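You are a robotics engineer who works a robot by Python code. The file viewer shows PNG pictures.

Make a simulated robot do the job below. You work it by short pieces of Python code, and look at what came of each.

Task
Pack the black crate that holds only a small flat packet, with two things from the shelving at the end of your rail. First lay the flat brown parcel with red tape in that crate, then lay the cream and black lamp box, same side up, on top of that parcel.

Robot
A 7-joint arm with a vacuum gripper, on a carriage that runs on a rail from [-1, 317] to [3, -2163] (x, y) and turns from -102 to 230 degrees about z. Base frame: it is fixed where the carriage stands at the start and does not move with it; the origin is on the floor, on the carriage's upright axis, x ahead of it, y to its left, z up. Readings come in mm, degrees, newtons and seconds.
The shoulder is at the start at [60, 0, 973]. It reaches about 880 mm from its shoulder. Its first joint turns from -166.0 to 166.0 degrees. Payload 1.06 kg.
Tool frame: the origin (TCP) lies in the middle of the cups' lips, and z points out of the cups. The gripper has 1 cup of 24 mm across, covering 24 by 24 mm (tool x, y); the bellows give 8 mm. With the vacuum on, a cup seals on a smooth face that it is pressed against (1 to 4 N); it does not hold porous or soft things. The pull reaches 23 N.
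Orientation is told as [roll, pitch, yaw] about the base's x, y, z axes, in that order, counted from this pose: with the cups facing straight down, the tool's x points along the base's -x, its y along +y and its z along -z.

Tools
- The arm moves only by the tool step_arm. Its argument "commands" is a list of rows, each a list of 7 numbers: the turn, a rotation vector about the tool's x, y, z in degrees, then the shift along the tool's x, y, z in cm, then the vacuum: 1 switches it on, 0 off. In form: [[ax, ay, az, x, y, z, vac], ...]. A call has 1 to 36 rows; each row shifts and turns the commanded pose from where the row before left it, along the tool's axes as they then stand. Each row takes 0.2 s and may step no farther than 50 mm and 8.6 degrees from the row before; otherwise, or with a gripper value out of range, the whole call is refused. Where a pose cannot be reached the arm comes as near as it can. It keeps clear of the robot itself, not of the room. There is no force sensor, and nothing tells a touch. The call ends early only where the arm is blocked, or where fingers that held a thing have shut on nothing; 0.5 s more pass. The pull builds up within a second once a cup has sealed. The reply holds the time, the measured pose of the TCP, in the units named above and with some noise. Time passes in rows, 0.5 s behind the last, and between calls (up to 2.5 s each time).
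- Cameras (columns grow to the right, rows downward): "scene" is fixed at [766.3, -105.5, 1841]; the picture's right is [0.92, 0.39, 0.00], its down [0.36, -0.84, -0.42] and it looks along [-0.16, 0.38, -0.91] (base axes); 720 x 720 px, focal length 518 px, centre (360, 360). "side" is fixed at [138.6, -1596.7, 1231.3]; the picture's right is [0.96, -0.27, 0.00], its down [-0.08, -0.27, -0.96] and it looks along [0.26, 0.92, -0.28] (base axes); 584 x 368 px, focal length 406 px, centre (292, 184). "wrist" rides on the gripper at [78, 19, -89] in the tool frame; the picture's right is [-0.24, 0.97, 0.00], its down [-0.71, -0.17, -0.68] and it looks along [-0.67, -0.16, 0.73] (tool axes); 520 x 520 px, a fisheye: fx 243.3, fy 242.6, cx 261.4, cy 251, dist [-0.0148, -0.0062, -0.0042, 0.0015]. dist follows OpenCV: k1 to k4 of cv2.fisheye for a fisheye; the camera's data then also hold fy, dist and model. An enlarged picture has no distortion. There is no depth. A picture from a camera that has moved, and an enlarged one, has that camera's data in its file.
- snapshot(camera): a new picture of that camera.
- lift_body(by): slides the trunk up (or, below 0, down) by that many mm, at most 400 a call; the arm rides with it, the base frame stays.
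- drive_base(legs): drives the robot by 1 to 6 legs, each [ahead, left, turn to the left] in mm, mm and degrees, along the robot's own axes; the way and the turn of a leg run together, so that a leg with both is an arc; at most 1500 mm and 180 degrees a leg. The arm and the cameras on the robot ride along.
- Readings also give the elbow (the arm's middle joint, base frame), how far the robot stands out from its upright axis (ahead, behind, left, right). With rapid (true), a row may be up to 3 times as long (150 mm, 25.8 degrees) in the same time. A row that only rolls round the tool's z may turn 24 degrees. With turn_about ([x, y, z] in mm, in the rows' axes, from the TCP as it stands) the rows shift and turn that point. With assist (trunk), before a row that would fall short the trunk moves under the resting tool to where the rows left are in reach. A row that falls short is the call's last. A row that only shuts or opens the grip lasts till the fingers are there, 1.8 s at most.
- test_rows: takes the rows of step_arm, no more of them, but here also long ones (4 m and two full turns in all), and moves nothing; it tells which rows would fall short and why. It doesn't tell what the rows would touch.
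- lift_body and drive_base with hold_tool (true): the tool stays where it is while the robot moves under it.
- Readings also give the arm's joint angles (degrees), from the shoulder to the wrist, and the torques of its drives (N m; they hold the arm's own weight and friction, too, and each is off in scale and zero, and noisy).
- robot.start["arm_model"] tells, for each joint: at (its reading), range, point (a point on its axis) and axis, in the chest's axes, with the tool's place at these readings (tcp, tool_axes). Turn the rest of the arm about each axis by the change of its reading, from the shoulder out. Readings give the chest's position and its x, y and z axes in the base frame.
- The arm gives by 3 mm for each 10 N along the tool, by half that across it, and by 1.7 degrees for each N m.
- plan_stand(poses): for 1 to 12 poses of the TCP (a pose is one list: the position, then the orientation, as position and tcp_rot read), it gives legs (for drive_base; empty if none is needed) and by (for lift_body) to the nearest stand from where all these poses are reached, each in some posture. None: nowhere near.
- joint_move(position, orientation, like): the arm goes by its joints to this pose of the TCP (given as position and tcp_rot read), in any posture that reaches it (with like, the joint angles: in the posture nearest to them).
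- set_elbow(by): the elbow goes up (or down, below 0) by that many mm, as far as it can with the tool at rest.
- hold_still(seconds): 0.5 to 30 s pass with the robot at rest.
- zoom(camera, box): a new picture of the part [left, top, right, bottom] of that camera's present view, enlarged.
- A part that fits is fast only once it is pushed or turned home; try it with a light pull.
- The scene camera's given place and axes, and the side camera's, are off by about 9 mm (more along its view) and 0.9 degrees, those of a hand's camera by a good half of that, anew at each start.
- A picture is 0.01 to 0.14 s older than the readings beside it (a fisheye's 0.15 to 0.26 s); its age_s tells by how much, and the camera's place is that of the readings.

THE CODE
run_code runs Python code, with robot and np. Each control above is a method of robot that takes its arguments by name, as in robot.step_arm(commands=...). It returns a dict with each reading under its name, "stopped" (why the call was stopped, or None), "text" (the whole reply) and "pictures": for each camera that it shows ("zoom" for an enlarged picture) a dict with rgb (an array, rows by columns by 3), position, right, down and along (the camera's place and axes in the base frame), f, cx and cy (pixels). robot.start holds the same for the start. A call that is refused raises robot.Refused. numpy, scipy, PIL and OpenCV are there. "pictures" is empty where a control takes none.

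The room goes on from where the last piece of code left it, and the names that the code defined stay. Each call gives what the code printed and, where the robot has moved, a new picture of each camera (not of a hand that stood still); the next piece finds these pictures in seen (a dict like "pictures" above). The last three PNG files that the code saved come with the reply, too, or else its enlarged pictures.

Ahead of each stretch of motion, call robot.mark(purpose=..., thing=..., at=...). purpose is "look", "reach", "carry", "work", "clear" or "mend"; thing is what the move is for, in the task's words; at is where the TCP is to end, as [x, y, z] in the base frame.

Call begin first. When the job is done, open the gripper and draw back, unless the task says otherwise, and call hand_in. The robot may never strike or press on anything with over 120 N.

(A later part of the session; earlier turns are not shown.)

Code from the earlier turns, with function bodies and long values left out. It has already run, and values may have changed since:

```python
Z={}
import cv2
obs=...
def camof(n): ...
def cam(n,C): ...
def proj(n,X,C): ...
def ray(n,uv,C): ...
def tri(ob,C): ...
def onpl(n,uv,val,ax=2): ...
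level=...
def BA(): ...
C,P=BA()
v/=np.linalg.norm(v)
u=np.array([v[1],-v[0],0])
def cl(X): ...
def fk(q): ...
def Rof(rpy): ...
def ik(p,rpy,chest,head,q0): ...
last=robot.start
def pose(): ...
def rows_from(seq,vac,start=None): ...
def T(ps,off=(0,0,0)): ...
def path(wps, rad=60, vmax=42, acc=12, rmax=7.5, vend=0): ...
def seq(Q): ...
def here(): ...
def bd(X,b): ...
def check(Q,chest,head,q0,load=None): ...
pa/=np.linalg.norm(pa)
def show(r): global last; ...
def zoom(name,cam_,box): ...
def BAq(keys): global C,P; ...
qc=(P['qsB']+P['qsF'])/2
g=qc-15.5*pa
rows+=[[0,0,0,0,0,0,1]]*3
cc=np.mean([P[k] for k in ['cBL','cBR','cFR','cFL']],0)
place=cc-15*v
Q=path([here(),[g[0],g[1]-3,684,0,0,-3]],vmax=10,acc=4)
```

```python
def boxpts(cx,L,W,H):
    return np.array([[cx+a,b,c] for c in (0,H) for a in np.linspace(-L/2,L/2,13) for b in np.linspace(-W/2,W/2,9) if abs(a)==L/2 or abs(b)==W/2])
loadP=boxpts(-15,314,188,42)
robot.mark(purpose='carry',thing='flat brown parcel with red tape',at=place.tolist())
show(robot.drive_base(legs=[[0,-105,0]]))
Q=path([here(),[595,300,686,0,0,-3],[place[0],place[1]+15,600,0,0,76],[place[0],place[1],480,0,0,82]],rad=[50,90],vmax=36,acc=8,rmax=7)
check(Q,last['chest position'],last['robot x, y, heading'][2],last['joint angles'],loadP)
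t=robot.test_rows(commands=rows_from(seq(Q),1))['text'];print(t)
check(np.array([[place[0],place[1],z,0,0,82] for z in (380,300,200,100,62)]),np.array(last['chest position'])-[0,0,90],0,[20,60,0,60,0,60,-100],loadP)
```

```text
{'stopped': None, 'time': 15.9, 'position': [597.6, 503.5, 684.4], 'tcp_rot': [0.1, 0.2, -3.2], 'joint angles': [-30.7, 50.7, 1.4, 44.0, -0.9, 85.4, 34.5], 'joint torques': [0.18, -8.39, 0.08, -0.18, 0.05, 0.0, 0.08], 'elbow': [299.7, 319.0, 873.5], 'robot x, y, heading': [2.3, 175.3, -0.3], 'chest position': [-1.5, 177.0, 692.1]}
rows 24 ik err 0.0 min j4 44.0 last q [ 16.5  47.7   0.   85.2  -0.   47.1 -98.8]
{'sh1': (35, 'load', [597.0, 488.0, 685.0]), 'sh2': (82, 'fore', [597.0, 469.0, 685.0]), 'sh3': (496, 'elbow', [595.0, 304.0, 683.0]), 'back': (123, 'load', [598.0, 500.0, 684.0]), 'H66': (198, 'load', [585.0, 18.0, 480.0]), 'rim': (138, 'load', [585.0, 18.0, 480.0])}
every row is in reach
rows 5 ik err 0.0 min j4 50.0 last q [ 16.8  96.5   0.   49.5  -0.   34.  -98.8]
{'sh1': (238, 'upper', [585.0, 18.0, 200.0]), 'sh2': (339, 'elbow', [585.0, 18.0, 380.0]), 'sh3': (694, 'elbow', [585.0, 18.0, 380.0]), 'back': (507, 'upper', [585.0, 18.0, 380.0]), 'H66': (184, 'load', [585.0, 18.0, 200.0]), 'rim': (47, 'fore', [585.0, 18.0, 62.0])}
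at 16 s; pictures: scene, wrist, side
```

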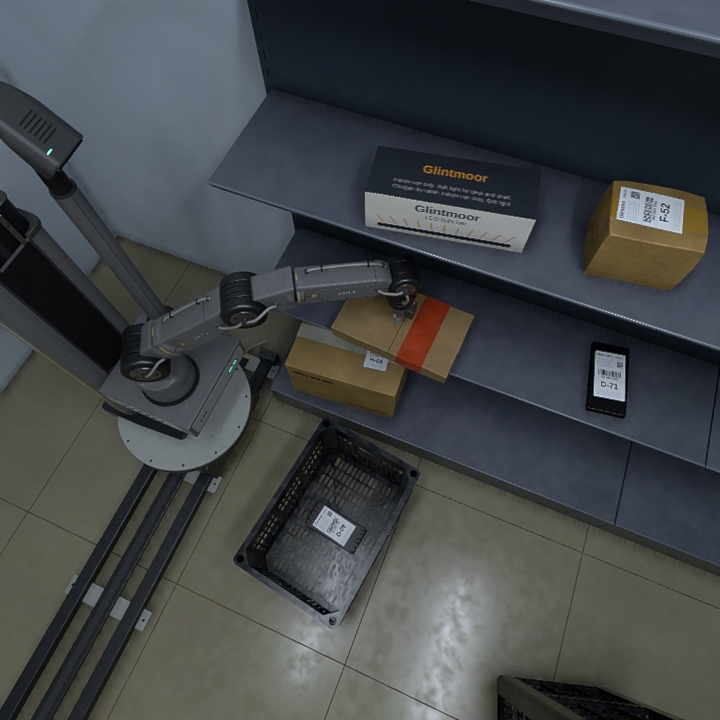

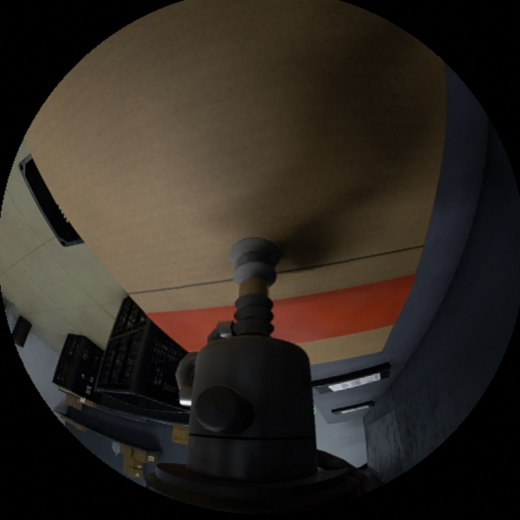

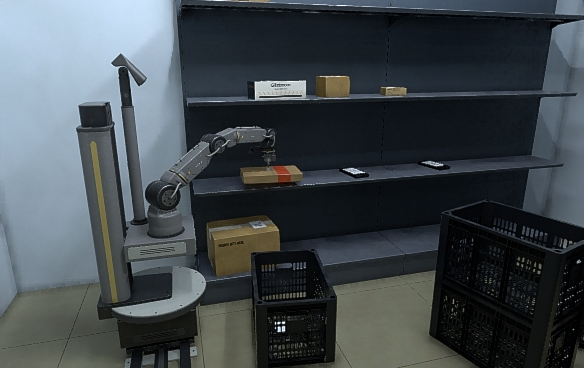

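```python
zoom('si_pk','side',[255,305,325,350]);zoom('sc_pk','scene',[296,488,376,568])
for k in ['labA','labB','labC','labD']:
    print(k,P[k],proj('si_pk',P[k],C),proj('sc_pk',P[k],C))
zoom('si_pk2','side',[330,158,380,190])
```

```text
labA [526.2  81.7  38.5] [168.  135.3] [261.5 157. ]
labB [512.6   8.1  30.1] [175.  226.6] [149.2 333.5]
labC [636.4 -13.6  34.2] [392.7 206.1] [430.  524.1]
labD [648.7  59.   32.8] [376.5 131.5] [538.1 346.5]
at 16 s; pictures: si_pk.png, sc_pk.png, si_pk2.png
```

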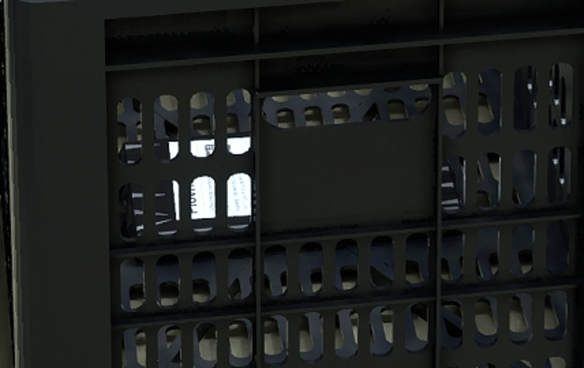

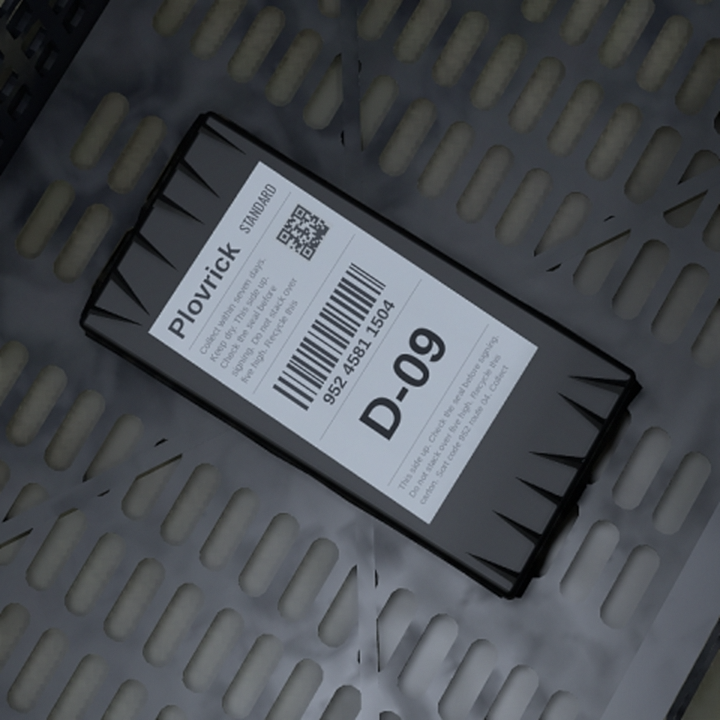

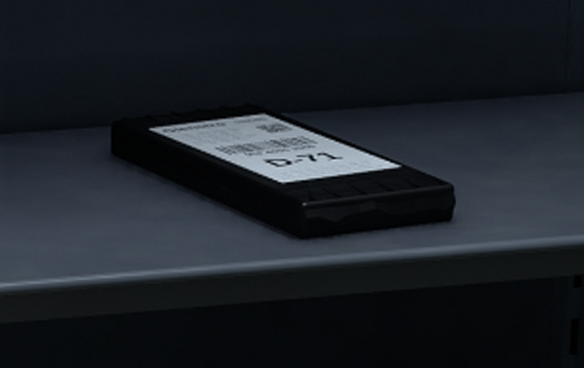

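```python
for k,uv in dict(labA=(260,162),labB=(149,331),labC=(429,524),labD=(537,348)).items():
    obs[k].pop('sc_crate');obs[k]['sc_pk']=uv
obs['labA']['si_pk']=(168,142);obs['labB']['si_pk']=(175,220)
level.append(['labA','labB','labC','labD'])
BAq(['labA','labB','labC','labD','pFL','pFLb','pFR','pFRb'])
robot.mark(purpose='carry',thing='flat brown parcel with red tape',at=place.tolist())
show(robot.step_arm(commands=rows_from(seq(Q),1)))
if not last['stopped']: show(robot.lift_body(by=-90))
zoom('sc_over','scene',[215,405,445,635]);zoom('si_over','side',[230,215,360,315])
```

```text
[[5.17, 5.8, -2.13, -0.36, -0.84, 0.93], [1.13, -0.33, 14.21, -0.01, 0.01, 0.12], [4.3, -2.7, -0.87, 0.18, 0.01, -0.02]] 22.538384392119156
pFR [758.5 449.7 649.2] [1.4 1.6 2. ] [[0.6, -0.2], [-0.9, -0.6], [-1.2, 0.6], [-0.5, -0.5]]
pFL [447.4 467.1 649.2] [1.2 1.5 1.9] [[-0.8, 0.7], [0.6, -0.3], [1.6, 1.0], [0.4, -0.1]]
pFLb [450.8 467.5 610.2] [1.4 1.9 2.3] [[-0.1, -0.2], [0.4, 0.6]]
pFRb [759.4 452.6 609.4] [1.5 1.9 2.3] [[-0.5, -0.3], [1.1, -0.4]]
labA [526.1  80.5  34.5] [2.4 2.  3.2] [[1.4, -0.1], [-0.4, -0.7], [0.1, 0.1], [0.2, 0.2]]
labB [512.8   9.   33.8] [2.5 2.  3.2] [[-0.3, 0.2], [-0.3, 0.5], [0.0, -0.1], [-0.2, -0.1]]
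labC [636.2 -13.4  34.2] [2.6 1.9 3.6] [[0.8, -0.1], [-0.5, -0.4], [0.1, 0.1]]
labD [648.7  58.6  33.9] [2.5 1.9 3.6] [[1.9, 0.4], [-0.7, 0.2], [-0.1, -0.0]]
{'stopped': None, 'time': 21.7, 'position': [584.9, 14.7, 480.6], 'tcp_rot': [0.1, 0.2, 81.9], 'joint angles': [23.8, 48.2, 10.1, 85.4, -10.5, 47.5, -92.0], 'joint torques': [0.15, -8.71, -0.05, -0.24, -0.06, -0.02, 0.07], 'elbow': [309.2, 75.3, 884.4], 'robot x, y, heading': [-0.1, 176.2, -0.3], 'chest position': [-0.2, 177.7, 693.5]}
{'stopped': None, 'time': 23.4, 'position': [585.2, 14.6, 391.1], 'tcp_rot': [0.1, 0.1, 81.9], 'joint angles': [23.5, 48.1, 9.7, 85.3, -10.0, 47.5, -92.3], 'joint torques': [0.05, -8.06, 0.02, -0.35, -0.1, -0.08, 0.09], 'elbow': [308.2, 74.1, 797.7], 'robot x, y, heading': [-0.1, 176.2, -0.3], 'chest position': [-1.3, 177.5, 603.7]}
at 23 s; pictures: scene, wrist, side, sc_over.png, si_over.png
```

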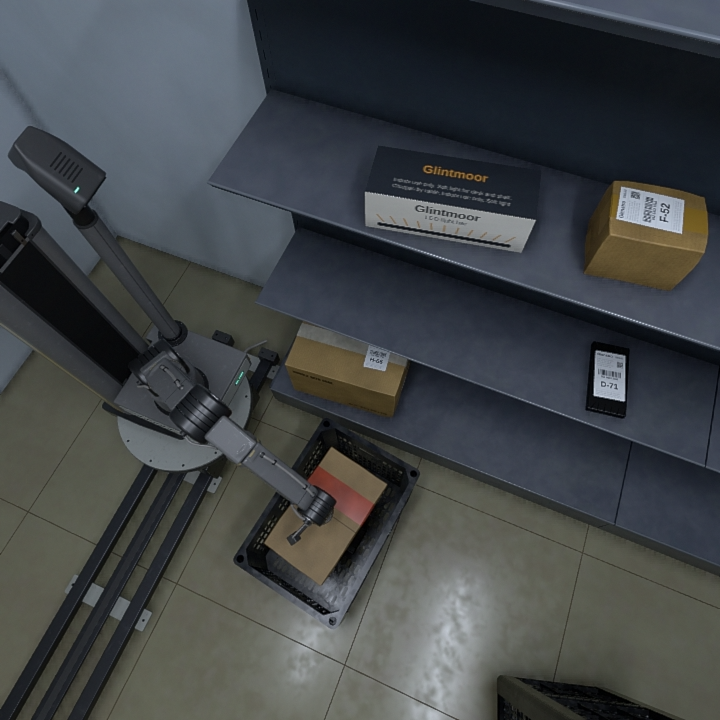

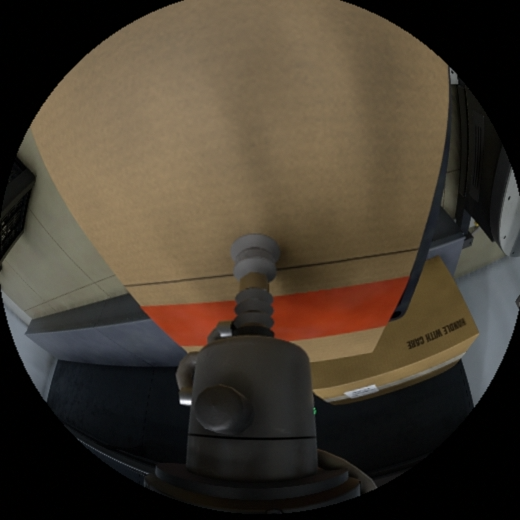

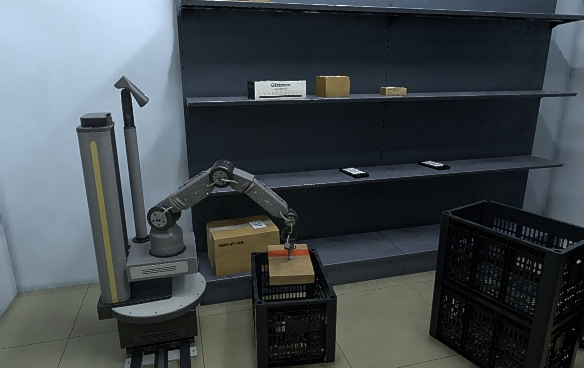

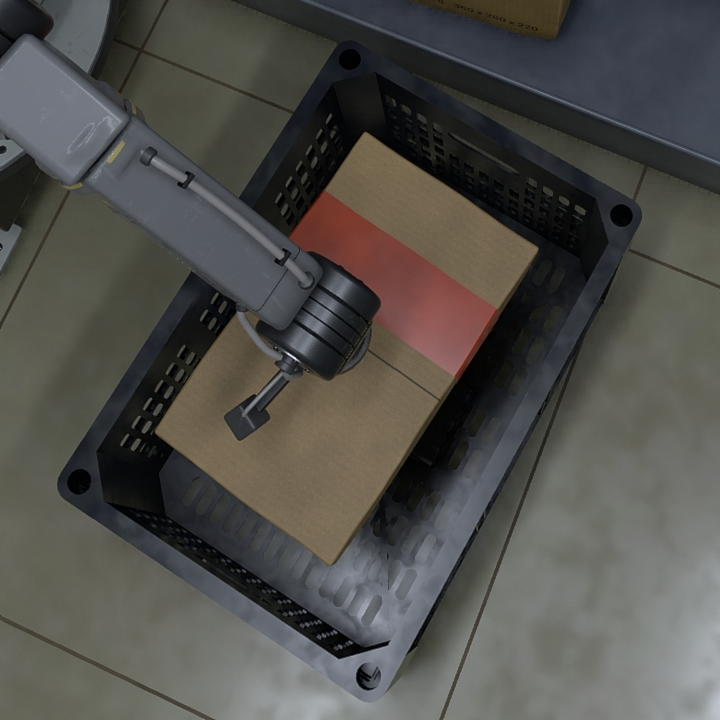

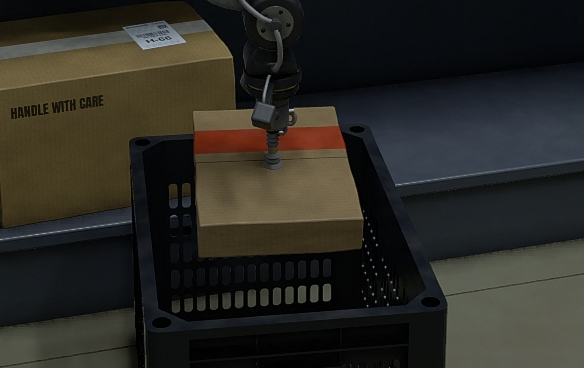

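```python
cc=np.mean([P[k] for k in ['cBL','cBR','cFR','cFL']],0)
K=[tri({'sc_over':a,'si_over':b},C) for a,b in [((366,131),(193,110)),((539,249),(334,106)),((332,565),(363,218)),((155,431),(197,225))]]
for X in K: print(cl(X))
print('centre',cl(np.mean(K,0)),'tcp',cl(np.array(last['position'])))
pk=np.mean([onpl('sc_pk',uv,33) for uv in [(205,111),(640,377),(515,598),(80,326)]],0);print('packet',cl(pk),pk)
print(proj('si_over',last['position'],C))
print('bottom',onpl('si_over',(199,256),K[3][1],1),onpl('si_over',(361,248),K[2][1],1))
```

```text
[-83.9 157.9 390.9]
[104.1 145.1 390.5]
[  84.3 -164.5  393.3]
[-102.4 -153.   392.1]
centre [  0.5  -3.6 391.7] tcp [  0.9 -18.2 391.1]
packet [ 0.6 -0.2 33. ] [587.5  32.4  33. ]
[273.6 166. ]
bottom [ 464.1 -104.3  353.2] [ 645.2 -141.9  355.5]
at 23 s; pictures: none, as the robot has not moved
```

```python
place=cc-14.8*v+1.3*u;place[2]=70
Q1=path([here(),[place[0],place[1],300,0,0,85.5],[place[0],place[1],70,0,0,85.5]],rad=[40],vmax=34,acc=6)
check(Q1,last['chest position'],last['robot x, y, heading'][2],last['joint angles'],loadP)
rows=rows_from(seq(Q1),1);t=robot.test_rows(commands=rows)['text'];print(t);assert t.startswith('every')
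robot.mark(purpose='carry',thing='flat brown parcel with red tape',at=place.tolist())
show(robot.step_arm(commands=rows))
zoom('sc_in','scene',[215,405,445,635]);zoom('w_in','wrist',[170,180,350,440]);zoom('si_in','side',[255,305,325,350])
```

```text
rows 16 ik err 0.0 min j4 51.0 last q [  16.5   95.3    0.    50.8   -0.    33.9 -102.3]
{'sh1': (238, 'upper', [586.0, 18.0, 70.0]), 'sh2': (339, 'elbow', [585.0, 15.0, 388.0]), 'sh3': (692, 'elbow', [585.0, 15.0, 388.0]), 'back': (507, 'upper', [585.0, 15.0, 388.0]), 'H66': (187, 'load', [585.0, 15.0, 388.0]), 'rim': (52, 'load', [586.0, 17.0, 324.0])}
every row is in reach
{'stopped': None, 'time': 26.8, 'position': [585.5, 18.3, 75.2], 'tcp_rot': [-0.4, -0.1, 85.5], 'joint angles': [21.0, 94.3, 8.4, 52.8, -14.9, 33.5, -95.1], 'joint torques': [-0.36, -5.74, 0.03, 1.73, 0.14, 0.1, 0.13], 'elbow': [366.8, 61.8, 544.9], 'robot x, y, heading': [-0.1, 176.2, -0.3], 'chest position': [-1.5, 177.5, 603.8]}
at 27 s; pictures: scene, wrist, side, sc_in.png, w_in.png, si_in.png
```

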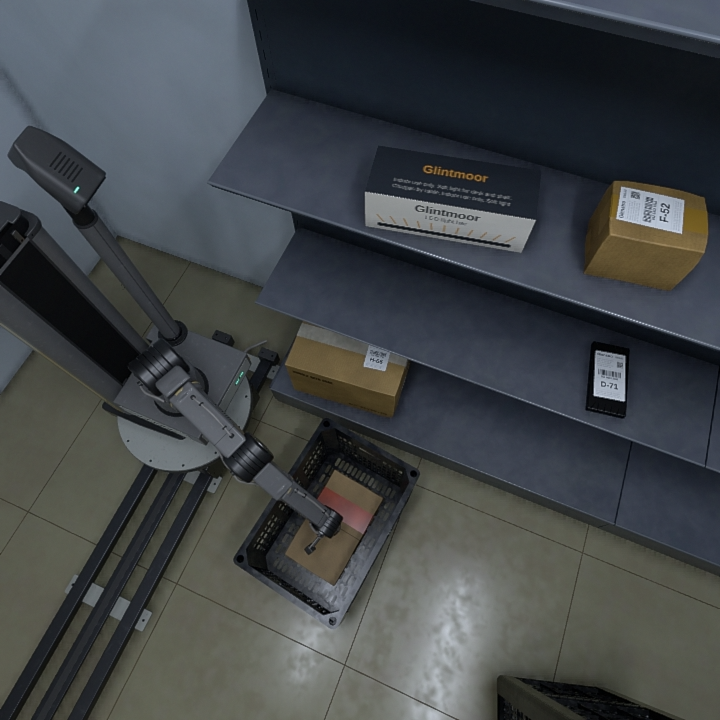

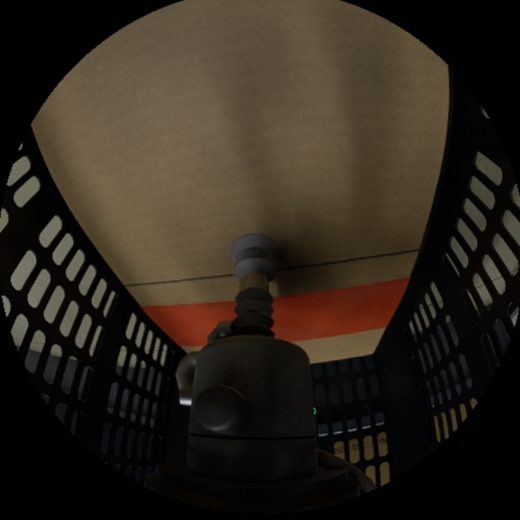

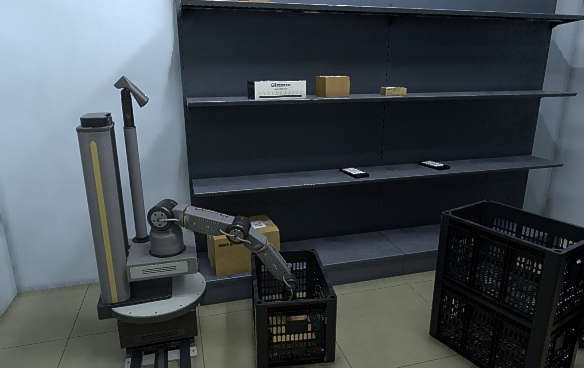

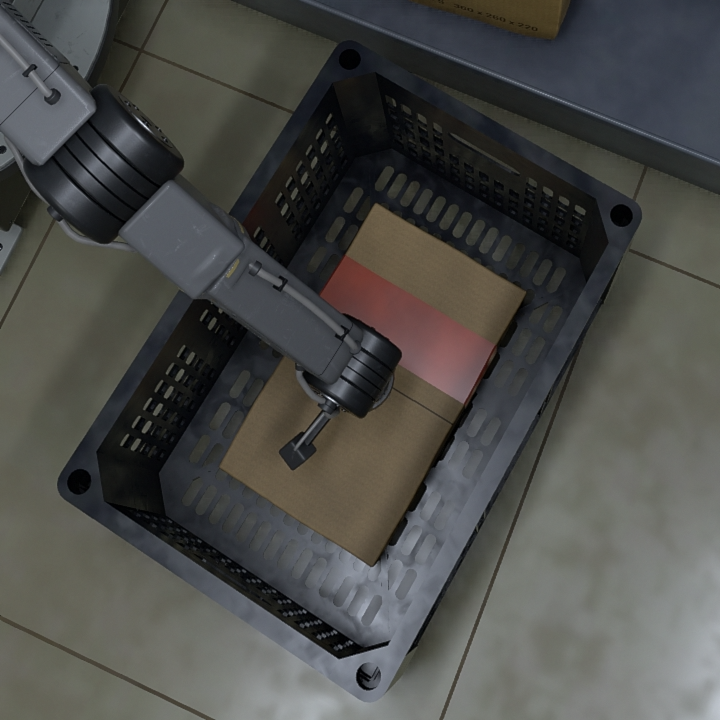

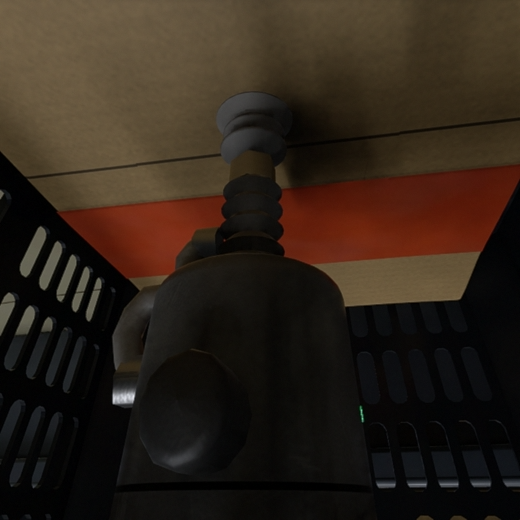

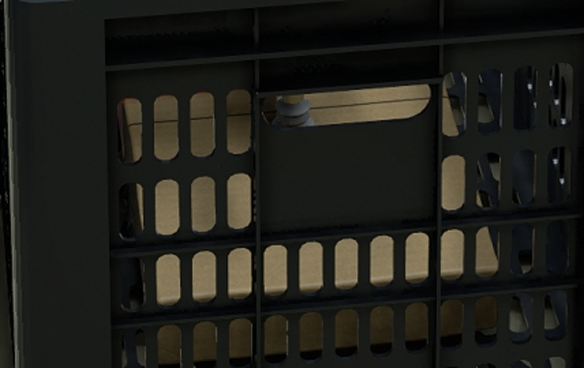

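```python
robot.mark(purpose='carry',thing='flat brown parcel with red tape',at=place.tolist())
show(robot.step_arm(commands=[[0,0,0,0,0,0.2,1],[0,0,0,0,0,0.15,1]]))
zoom('w_in2','wrist',[170,180,350,440]);zoom('si_in2','side',[255,305,325,350])
def shift(a,b,box):
    x0,y0,x1,y1=box
    A=cv2.cvtColor(Z[a]['rgb'],cv2.COLOR_RGB2GRAY);B=cv2.cvtColor(Z[b]['rgb'],cv2.COLOR_RGB2GRAY)
    m=cv2.matchTemplate(B[y0-12:y1+12,x0-12:x1+12],A[y0:y1,x0:x1],cv2.TM_CCOEFF_NORMED);j,i=np.unravel_index(m.argmax(),m.shape);return i-12,j-12,round(float(m.max()),2)
print(shift('w_in','w_in2',(210,85,295,125)),shift('w_in','w_in2',(440,280,485,315)),shift('w_in','w_in2',(365,430,490,500)))
```

```text
{'stopped': None, 'time': 27.5, 'position': [587.0, 17.4, 73.0], 'tcp_rot': [-0.4, 0.0, 85.6], 'joint angles': [21.0, 94.9, 8.4, 52.0, -14.9, 33.7, -95.1], 'joint torques': [-1.17, -1.68, 0.76, 1.01, 0.19, -1.0, 0.08], 'elbow': [366.5, 63.4, 539.7], 'robot x, y, heading': [-0.1, 176.2, -0.3], 'chest position': [-1.5, 177.8, 603.9]}
(np.int64(0), np.int64(2), 0.99) (np.int64(1), np.int64(2), 1.0) (np.int64(1), np.int64(3), 0.97)
at 28 s; pictures: scene, wrist, side, w_in2.png, si_in2.png
```

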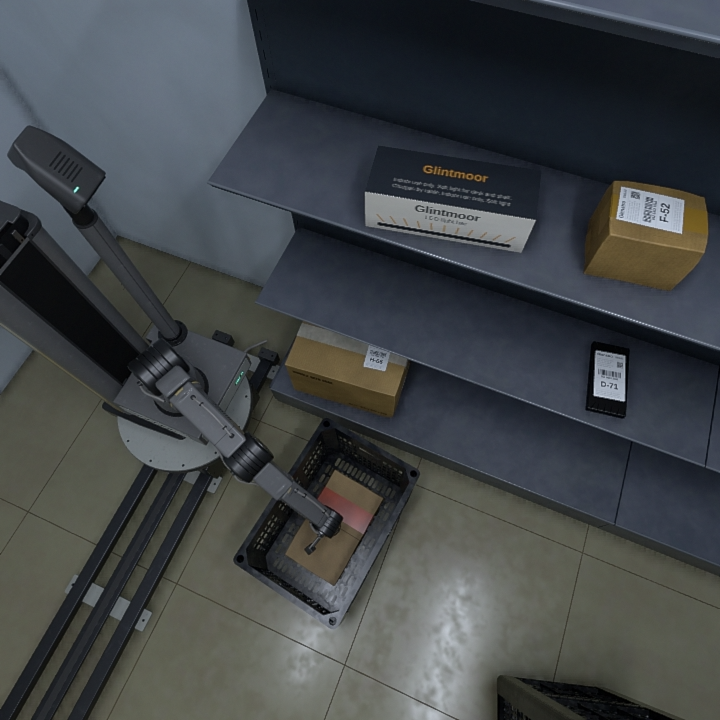

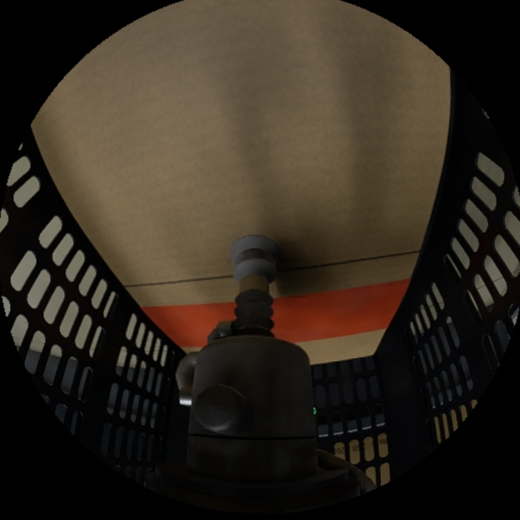

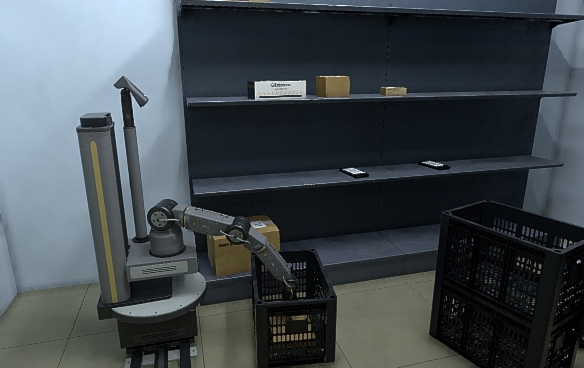

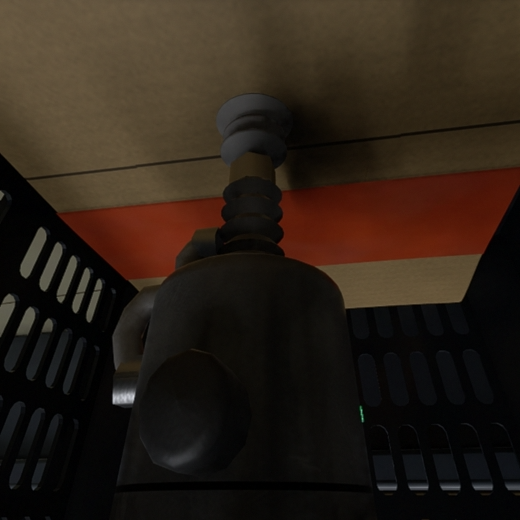

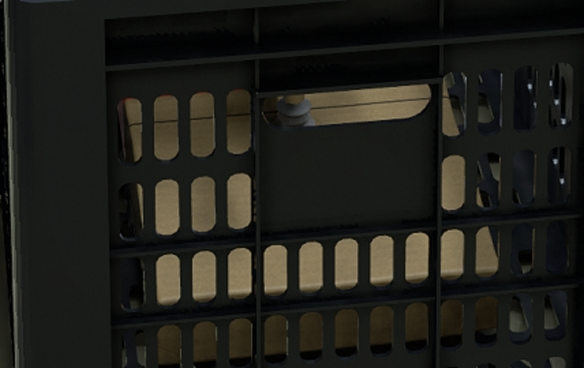

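```python
for k in ['lBL','lFL','lFR','lFLb','lFRb','sh2FL']: print(k,P[k])
zl=np.mean([P[k][2] for k in ['lBL','lFL','lFR']])
LK=[onpl('sc_lamp',uv,zl) for uv in [(97,156),(656,241),(636,411),(52,315)]];lc=np.mean(LK,0);la=LK[1]+LK[2]-LK[0]-LK[3];lyaw=np.degrees(np.arctan2(la[1],la[0]));print(LK,lc,lyaw)
h=here()
Q=path([h,[h[0],h[1],330,0,0,80],[615,180,610,0,0,lyaw]],rad=[110],vmax=46,acc=12,rmax=8.2)
check(Q,last['chest position'],last['robot x, y, heading'][2],last['joint angles'])
rows=[[0,0,0,0,0,0,0]]*3+rows_from(seq(Q),0);t=robot.test_rows(commands=rows)['text'];print(t);assert t.startswith('every')
robot.mark(purpose='clear',thing='flat brown parcel with red tape',at=[615,180,610])
show(robot.step_arm(commands=rows))
zoom('sc_in3','scene',[215,405,445,635]);
```

```text
lBL [ 511.7  569.2 1155.3]
lFL [ 530.3  462.1 1155.7]
lFR [ 811.9  510.8 1155.3]
lFLb [ 530.3  461.5 1066.9]
lFRb [ 812.1  510.6 1066.4]
sh2FL [ 200.8  448.2 1064.6]
[array([ 511.5,  569.2, 1155.4]), array([ 793.9,  618. , 1155.4]), array([ 811.9,  510.6, 1155.4]), array([ 530.1,  462.6, 1155.4])] [ 661.9  540.1 1155.4] 9.740063261514367
rows 18 ik err 0.0 min j4 53.0 last q [-0.6 32.9 -0.  72.  -0.  75.  -9.5]
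{'sh1': (229, 'hand', [615.0, 180.0, 610.0]), 'sh2': (233, 'elbow', [615.0, 180.0, 610.0]), 'sh3': (597, 'elbow', [615.0, 180.0, 610.0]), 'back': (467, 'elbow', [615.0, 180.0, 610.0]), 'H66': (276, 'elbow', [587.0, 17.0, 79.0]), 'rim': (58, 'fore', [587.0, 17.0, 79.0])}
every row is in reach
{'stopped': None, 'time': 32.6, 'position': [615.8, 181.3, 603.3], 'tcp_rot': [0.1, 0.4, 9.9], 'joint angles': [-3.6, 33.4, -4.6, 72.3, 2.7, 74.7, -11.1], 'joint torques': [0.71, -17.17, 0.03, -5.37, 0.09, 0.05, 0.03], 'elbow': [271.8, 185.4, 857.6], 'robot x, y, heading': [-0.1, 176.2, -0.3], 'chest position': [-1.1, 177.7, 603.5]}
at 33 s; pictures: scene, wrist, side, sc_in3.png
```

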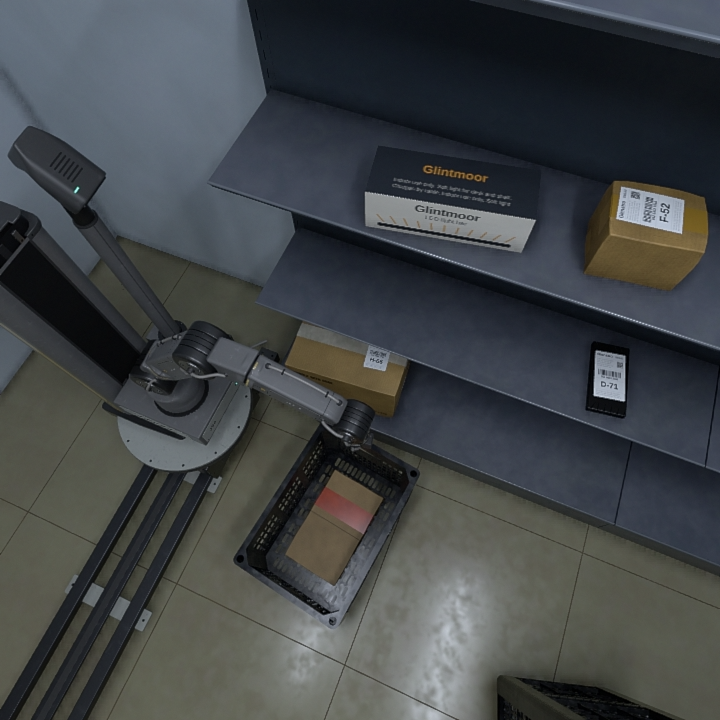

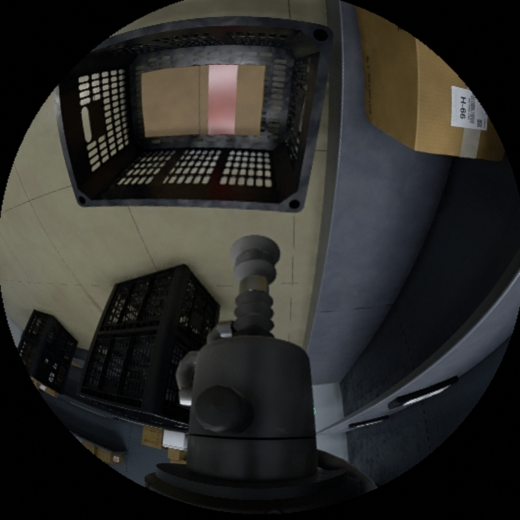

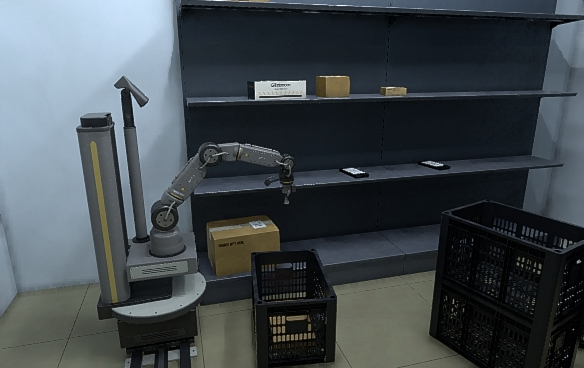

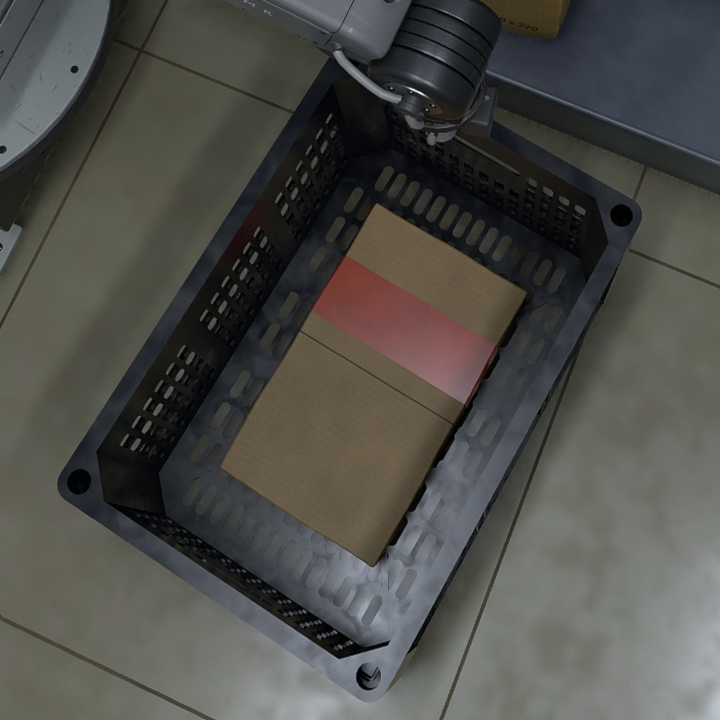

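```python
PK=[onpl('sc_in3',uv,74) for uv in [(376,204),(526,291),(371,564),(220,467)]];print([cl(x) for x in PK],cl(np.mean(PK,0)))
print(last['trunk travel left (down, up)'])
robot.mark(purpose='reach',thing='cream and black lamp box',at=lc.tolist())
up=last['trunk travel left (down, up)'][1]-1
show(robot.lift_body(by=400))
if not last['stopped']: show(robot.lift_body(by=up-400))
if not last['stopped']: show(robot.drive_base(legs=[[0,136,0]]))
Q=path([here(),[lc[0],lc[1],lc[2]+22,0,0,lyaw]],vmax=36,acc=9)
check(Q,last['chest position'],last['robot x, y, heading'][2],last['joint angles'])
print(robot.test_rows(commands=rows_from(seq(Q),0))['text'])
zoom('sc_lamp2','scene',[350,100,560,310]);zoom('si_lamp2','side',[130,0,330,126]);
```

```text
[array([-94.5, 153.9,  74. ]), array([ 92.5, 156.1,  74. ]), array([  91.1, -154.9,   74. ]), array([ -90.3, -156.5,   74. ])] [-0.3 -0.3 74. ]
[-10.0, 580.0]
{'stopped': None, 'time': 37.9, 'position': [616.3, 181.2, 1001.9], 'tcp_rot': [0.1, 0.4, 9.9], 'joint angles': [-4.0, 33.5, -5.1, 72.4, 3.0, 74.7, -11.3], 'joint torques': [-0.18, -17.95, -0.57, -5.43, 0.06, 0.13, 0.06], 'elbow': [271.3, 185.6, 1256.3], 'robot x, y, heading': [-0.1, 176.2, -0.3], 'chest position': [-1.7, 177.1, 1002.0]}
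{'stopped': None, 'time': 40.7, 'position': [615.4, 181.1, 1180.6], 'tcp_rot': [0.1, 0.4, 9.9], 'joint angles': [-4.0, 33.4, -5.1, 72.4, 3.0, 74.6, -11.3], 'joint torques': [0.21, -17.77, -0.33, -5.47, -0.01, 0.12, 0.07], 'elbow': [274.1, 188.1, 1437.8], 'robot x, y, heading': [-0.1, 176.2, -0.3], 'chest position': [-0.7, 177.3, 1181.2]}
{'stopped': None, 'time': 42.2, 'position': [616.3, 312.4, 1181.5], 'tcp_rot': [0.1, 0.4, 9.5], 'joint angles': [-4.0, 33.4, -5.1, 72.4, 3.0, 74.7, -11.3], 'joint torques': [0.14, -17.55, -0.43, -5.4, 0.01, 0.07, 0.09], 'elbow': [271.2, 321.8, 1437.1], 'robot x, y, heading': [0.2, 317.3, -0.7], 'chest position': [-0.5, 312.3, 1181.0]}
rows 11 ik err 0.0 min j4 32.0 last q [-21.5  56.7   0.   32.1  -0.   91.1  11. ]
{'sh1': (547, 'upper', [617.0, 316.0, 1181.0]), 'sh2': (137, 'hand', [662.0, 540.0, 1177.0]), 'sh3': (33, 'fore', [649.0, 476.0, 1179.0]), 'back': (127, 'wrist', [662.0, 540.0, 1177.0]), 'H66': (784, 'upper', [617.0, 316.0, 1181.0]), 'rim': (893, 'upper', [662.0, 540.0, 1177.0])}
every row is in reach
at 42 s; pictures: scene, wrist, side, sc_lamp2.png, si_lamp2.png
```

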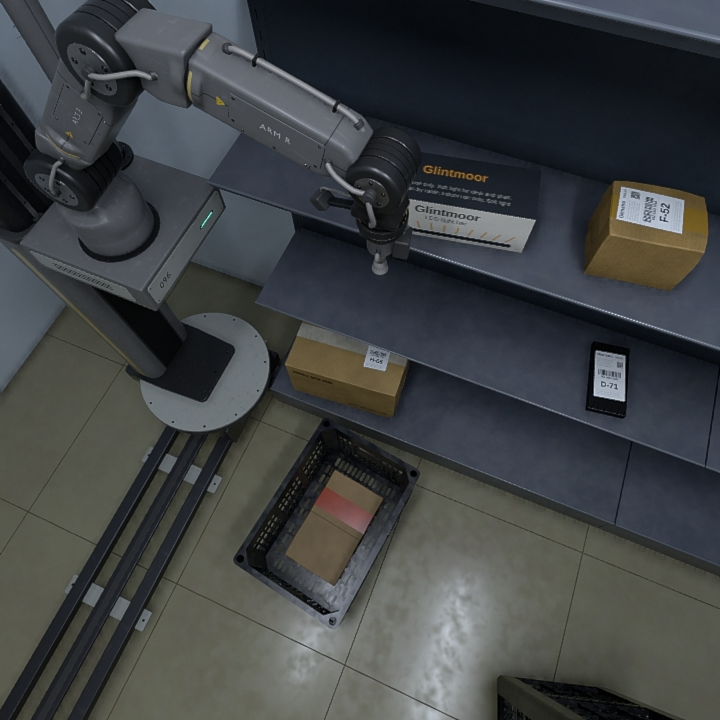

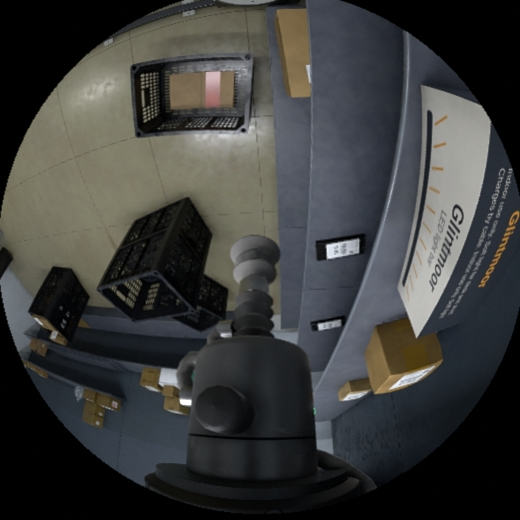

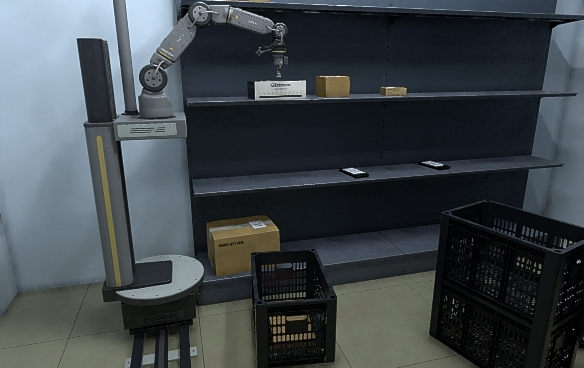

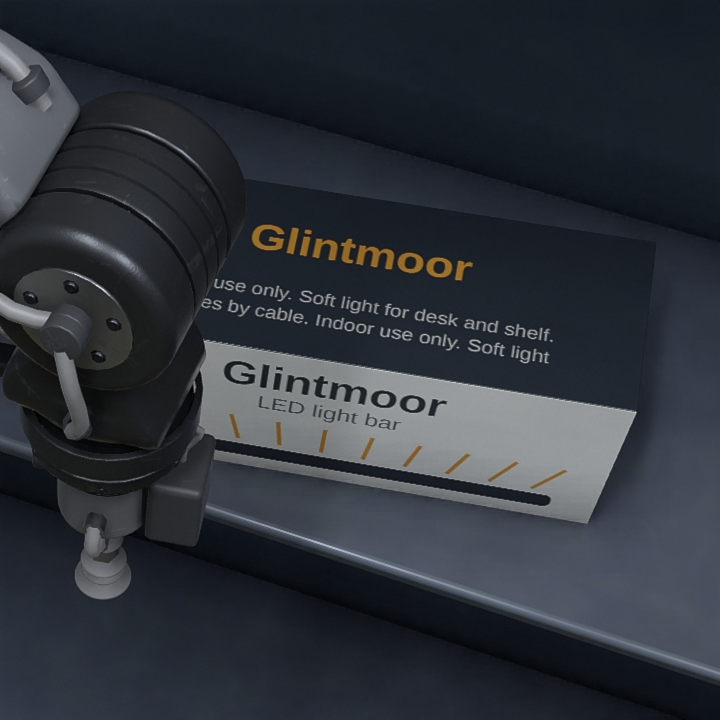

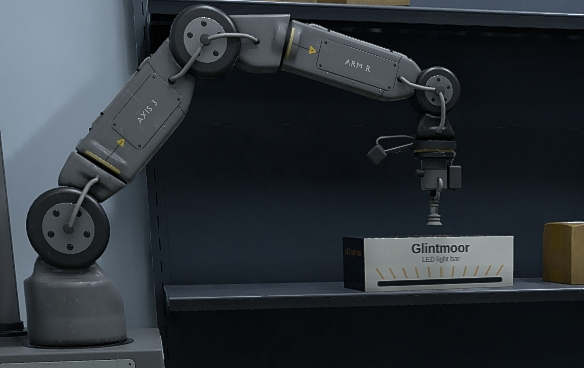

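```python
for k in ['lFL','lFR','lFLb','lFRb']:
    Z['w_now']=seen['wrist'];print(k,proj('w_now',P[k],C))
print(proj('sc_lamp2',last['position'],C),proj('si_lamp2',last['position'],C))
Q=path([here(),[655,420,1181,0,0,lyaw],[lc[0],lc[1],lc[2]+19,0,0,lyaw]],rad=80,vmax=36,acc=9)
check(Q,last['chest position'],last['robot x, y, heading'][2],last['joint angles'])
rows=rows_from(seq(Q),0);t=robot.test_rows(commands=rows)['text'];print(t);assert t.startswith('every')
robot.mark(purpose='reach',thing='cream and black lamp box',at=lc.tolist())
show(robot.step_arm(commands=rows))
zoom('sc_lamp3','scene',[350,100,560,310]);zoom('si_lamp3','side',[228,55,328,125]);
print(proj('sc_lamp3',last['position'],C),proj('si_lamp3',last['position'],C))
```

```text
lFL [487.2 109.4]
lFR [415.  337.2]
lFLb [417.7  84.9]
lFRb [395.8 287.6]
[102.4 575.3] [434.3 224.6]
rows 11 ik err 0.0 min j4 33.0 last q [-21.5  56.6   0.   33.   -0.   90.5  11. ]
{'sh1': (547, 'upper', [618.0, 316.0, 1181.0]), 'sh2': (134, 'hand', [662.0, 540.0, 1174.0]), 'sh3': (40, 'fore', [658.0, 475.0, 1178.0]), 'back': (127, 'wrist', [662.0, 540.0, 1174.0]), 'H66': (784, 'upper', [618.0, 316.0, 1181.0]), 'rim': (893, 'upper', [662.0, 540.0, 1174.0])}
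every row is in reach
{'stopped': None, 'time': 45.3, 'position': [663.0, 540.1, 1173.8], 'tcp_rot': [0.2, 0.0, 9.6], 'joint angles': [-21.9, 56.3, -2.2, 33.7, 2.1, 89.9, 10.4], 'joint torques': [0.29, -21.27, -0.11, -5.25, 0.06, 0.04, 0.03], 'elbow': [336.5, 416.3, 1334.9], 'robot x, y, heading': [-4.2, 315.6, -0.4], 'chest position': [-0.5, 312.7, 1181.0]}
[363.2 251.4] [286.  117.5]
at 45 s; pictures: scene, wrist, side, sc_lamp3.png, si_lamp3.png
```

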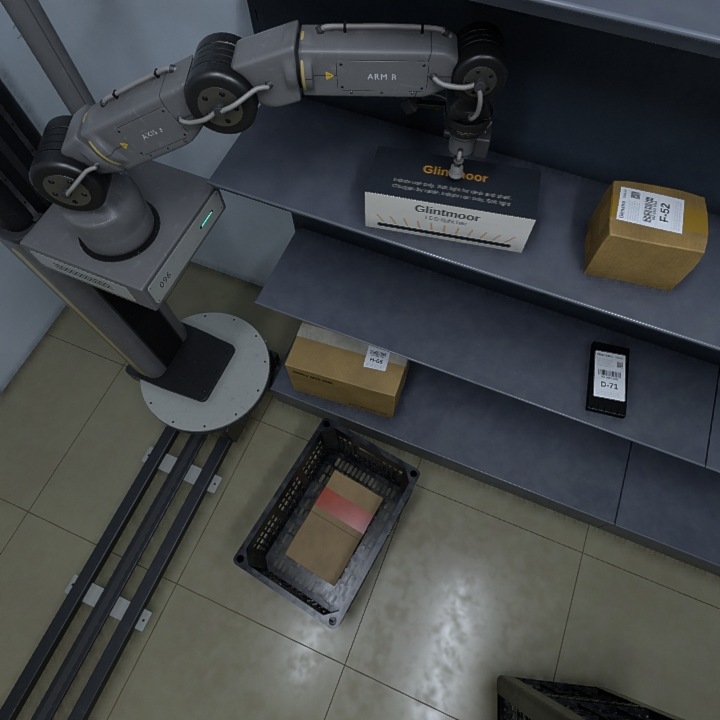

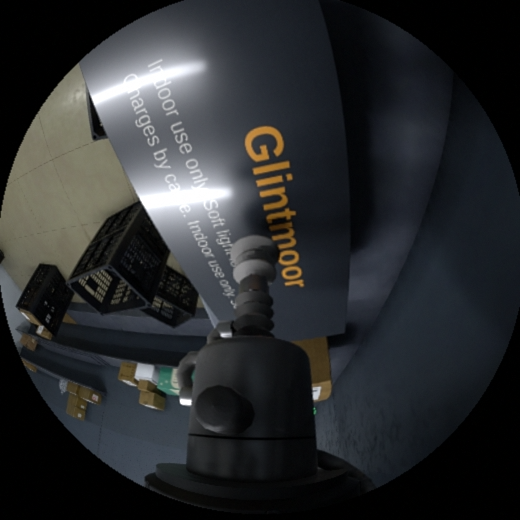

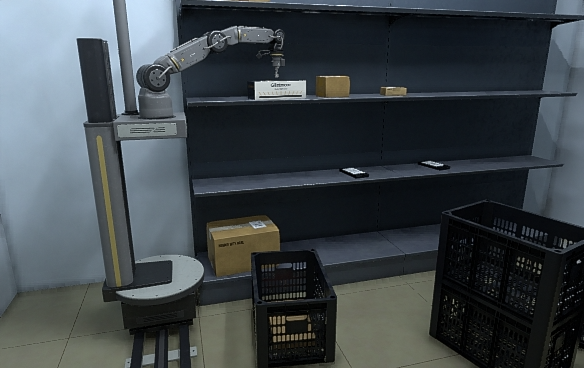

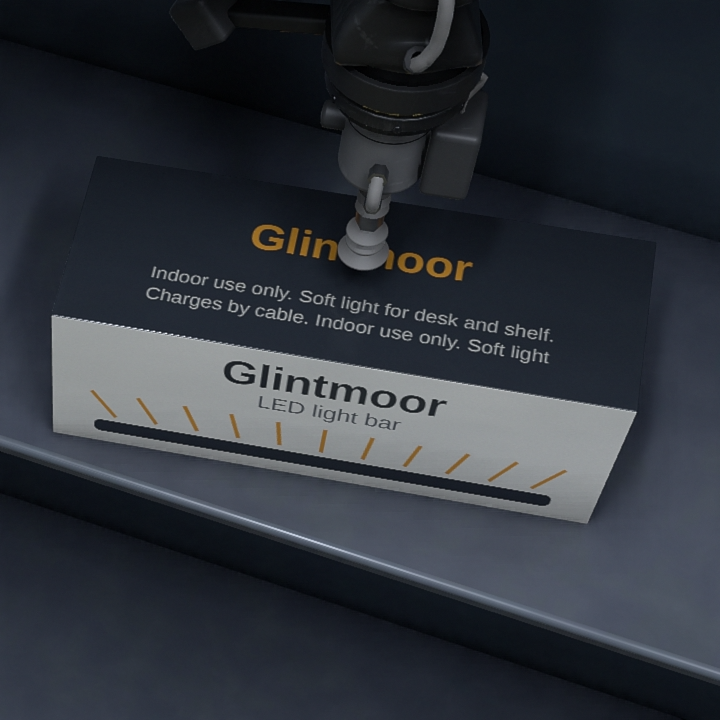

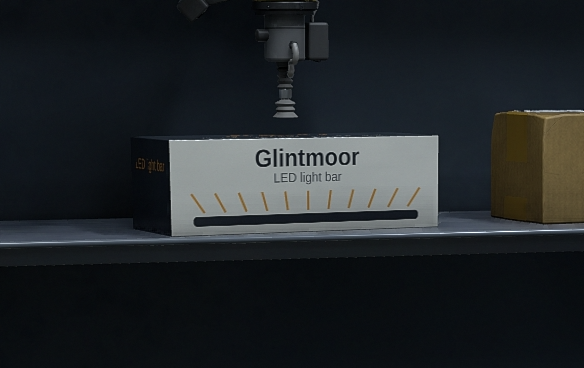

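```python
Q=path([here(),[lc[0],lc[1],lc[2]-5,0,0,lyaw]],vmax=10,acc=5)
rows=rows_from(seq(Q),0);rows[-1][6]=1;rows+=[[0,0,0,0,0,0,1]]*3
robot.mark(purpose='reach',thing='cream and black lamp box',at=lc.tolist())
show(robot.step_arm(commands=rows))
zoom('w_g3','wrist',[170,180,350,440]);zoom('si_lamp4','side',[228,55,328,125]);
```

```text
{'stopped': None, 'time': 47.0, 'position': [661.7, 539.1, 1152.0], 'tcp_rot': [-0.1, -0.2, 10.1], 'joint angles': [-22.1, 55.1, -2.3, 39.5, 1.8, 85.3, 10.1], 'joint torques': [0.07, -4.43, 0.2, 1.8, 0.11, 0.17, 0.07], 'elbow': [330.7, 418.2, 1339.0], 'robot x, y, heading': [-4.2, 315.6, -0.4], 'chest position': [-0.6, 312.7, 1181.0]}
at 47 s; pictures: scene, wrist, side, w_g3.png, si_lamp4.png
```

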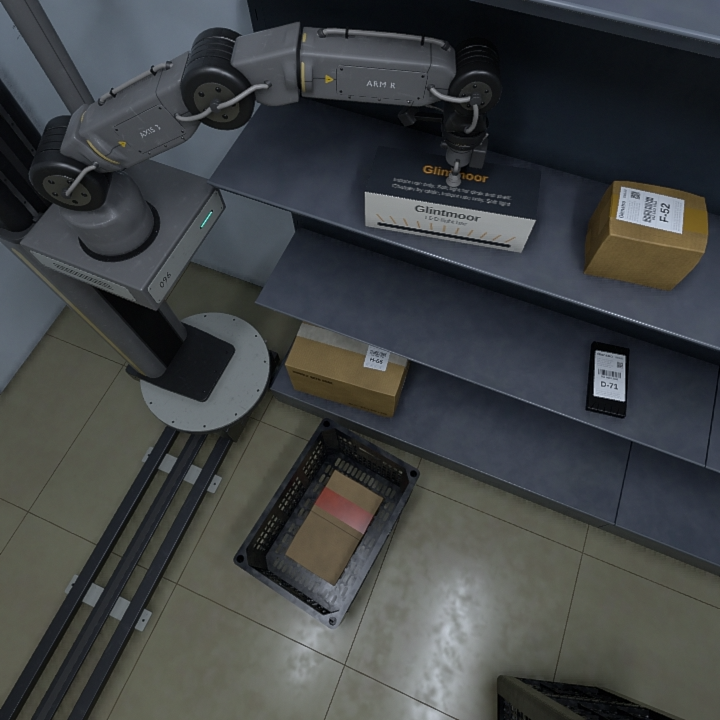

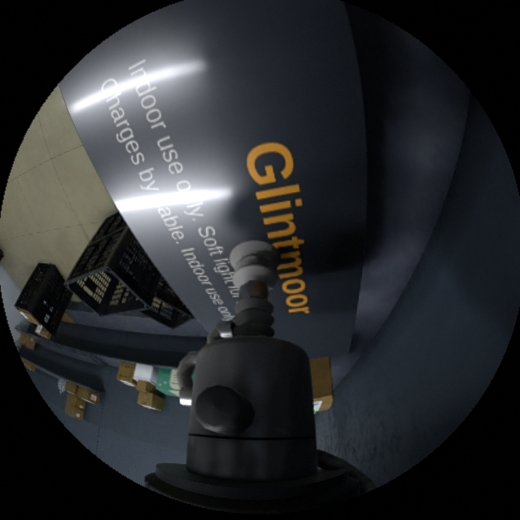

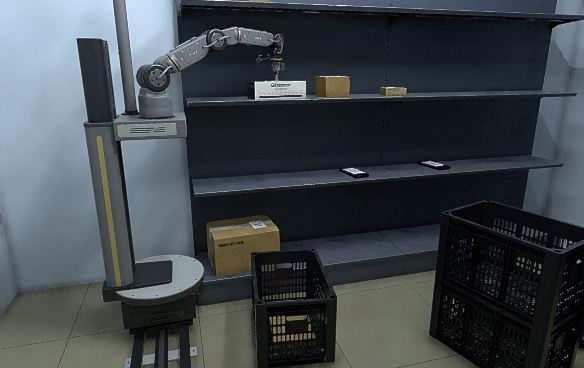

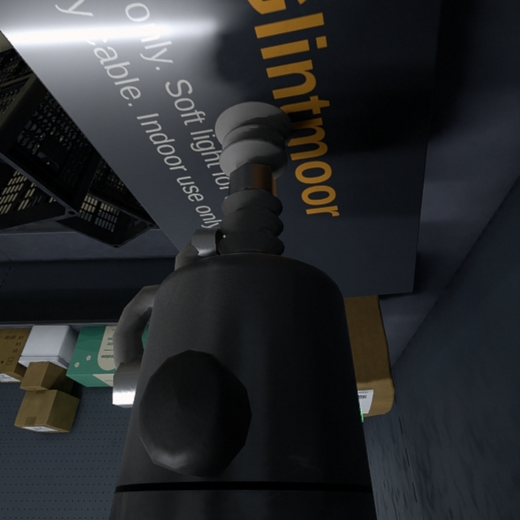

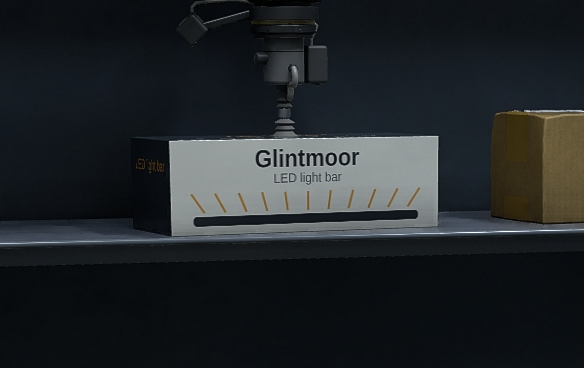

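```python
lplace=np.mean(PK,0);lplace[2]=74+89
Q=path([here(),[lc[0]-2,lc[1]-4,1184,0,0,lyaw]],vmax=9,acc=3.5)
rows=rows_from(seq(Q),1);t=robot.test_rows(commands=rows)['text'];print(t);assert t.startswith('every')
robot.mark(purpose='carry',thing='cream and black lamp box',at=lplace.tolist())
show(robot.step_arm(commands=rows))
zoom('sc_lamp5','scene',[350,100,560,310]);zoom('si_lamp5','side',[228,55,328,125]);
```

```text
every row is in reach
{'stopped': None, 'time': 48.6, 'position': [658.0, 536.2, 1182.2], 'tcp_rot': [-0.1, 0.0, 9.4], 'joint angles': [-21.9, 54.5, -2.3, 35.7, 1.8, 89.8, 10.5], 'joint torques': [0.27, -8.48, 0.22, 0.05, 0.03, 0.02, 0.08], 'elbow': [331.4, 415.3, 1341.6], 'robot x, y, heading': [-4.2, 315.6, -0.4], 'chest position': [-1.3, 313.8, 1181.7]}
at 49 s; pictures: scene, wrist, side, sc_lamp5.png, si_lamp5.png
```

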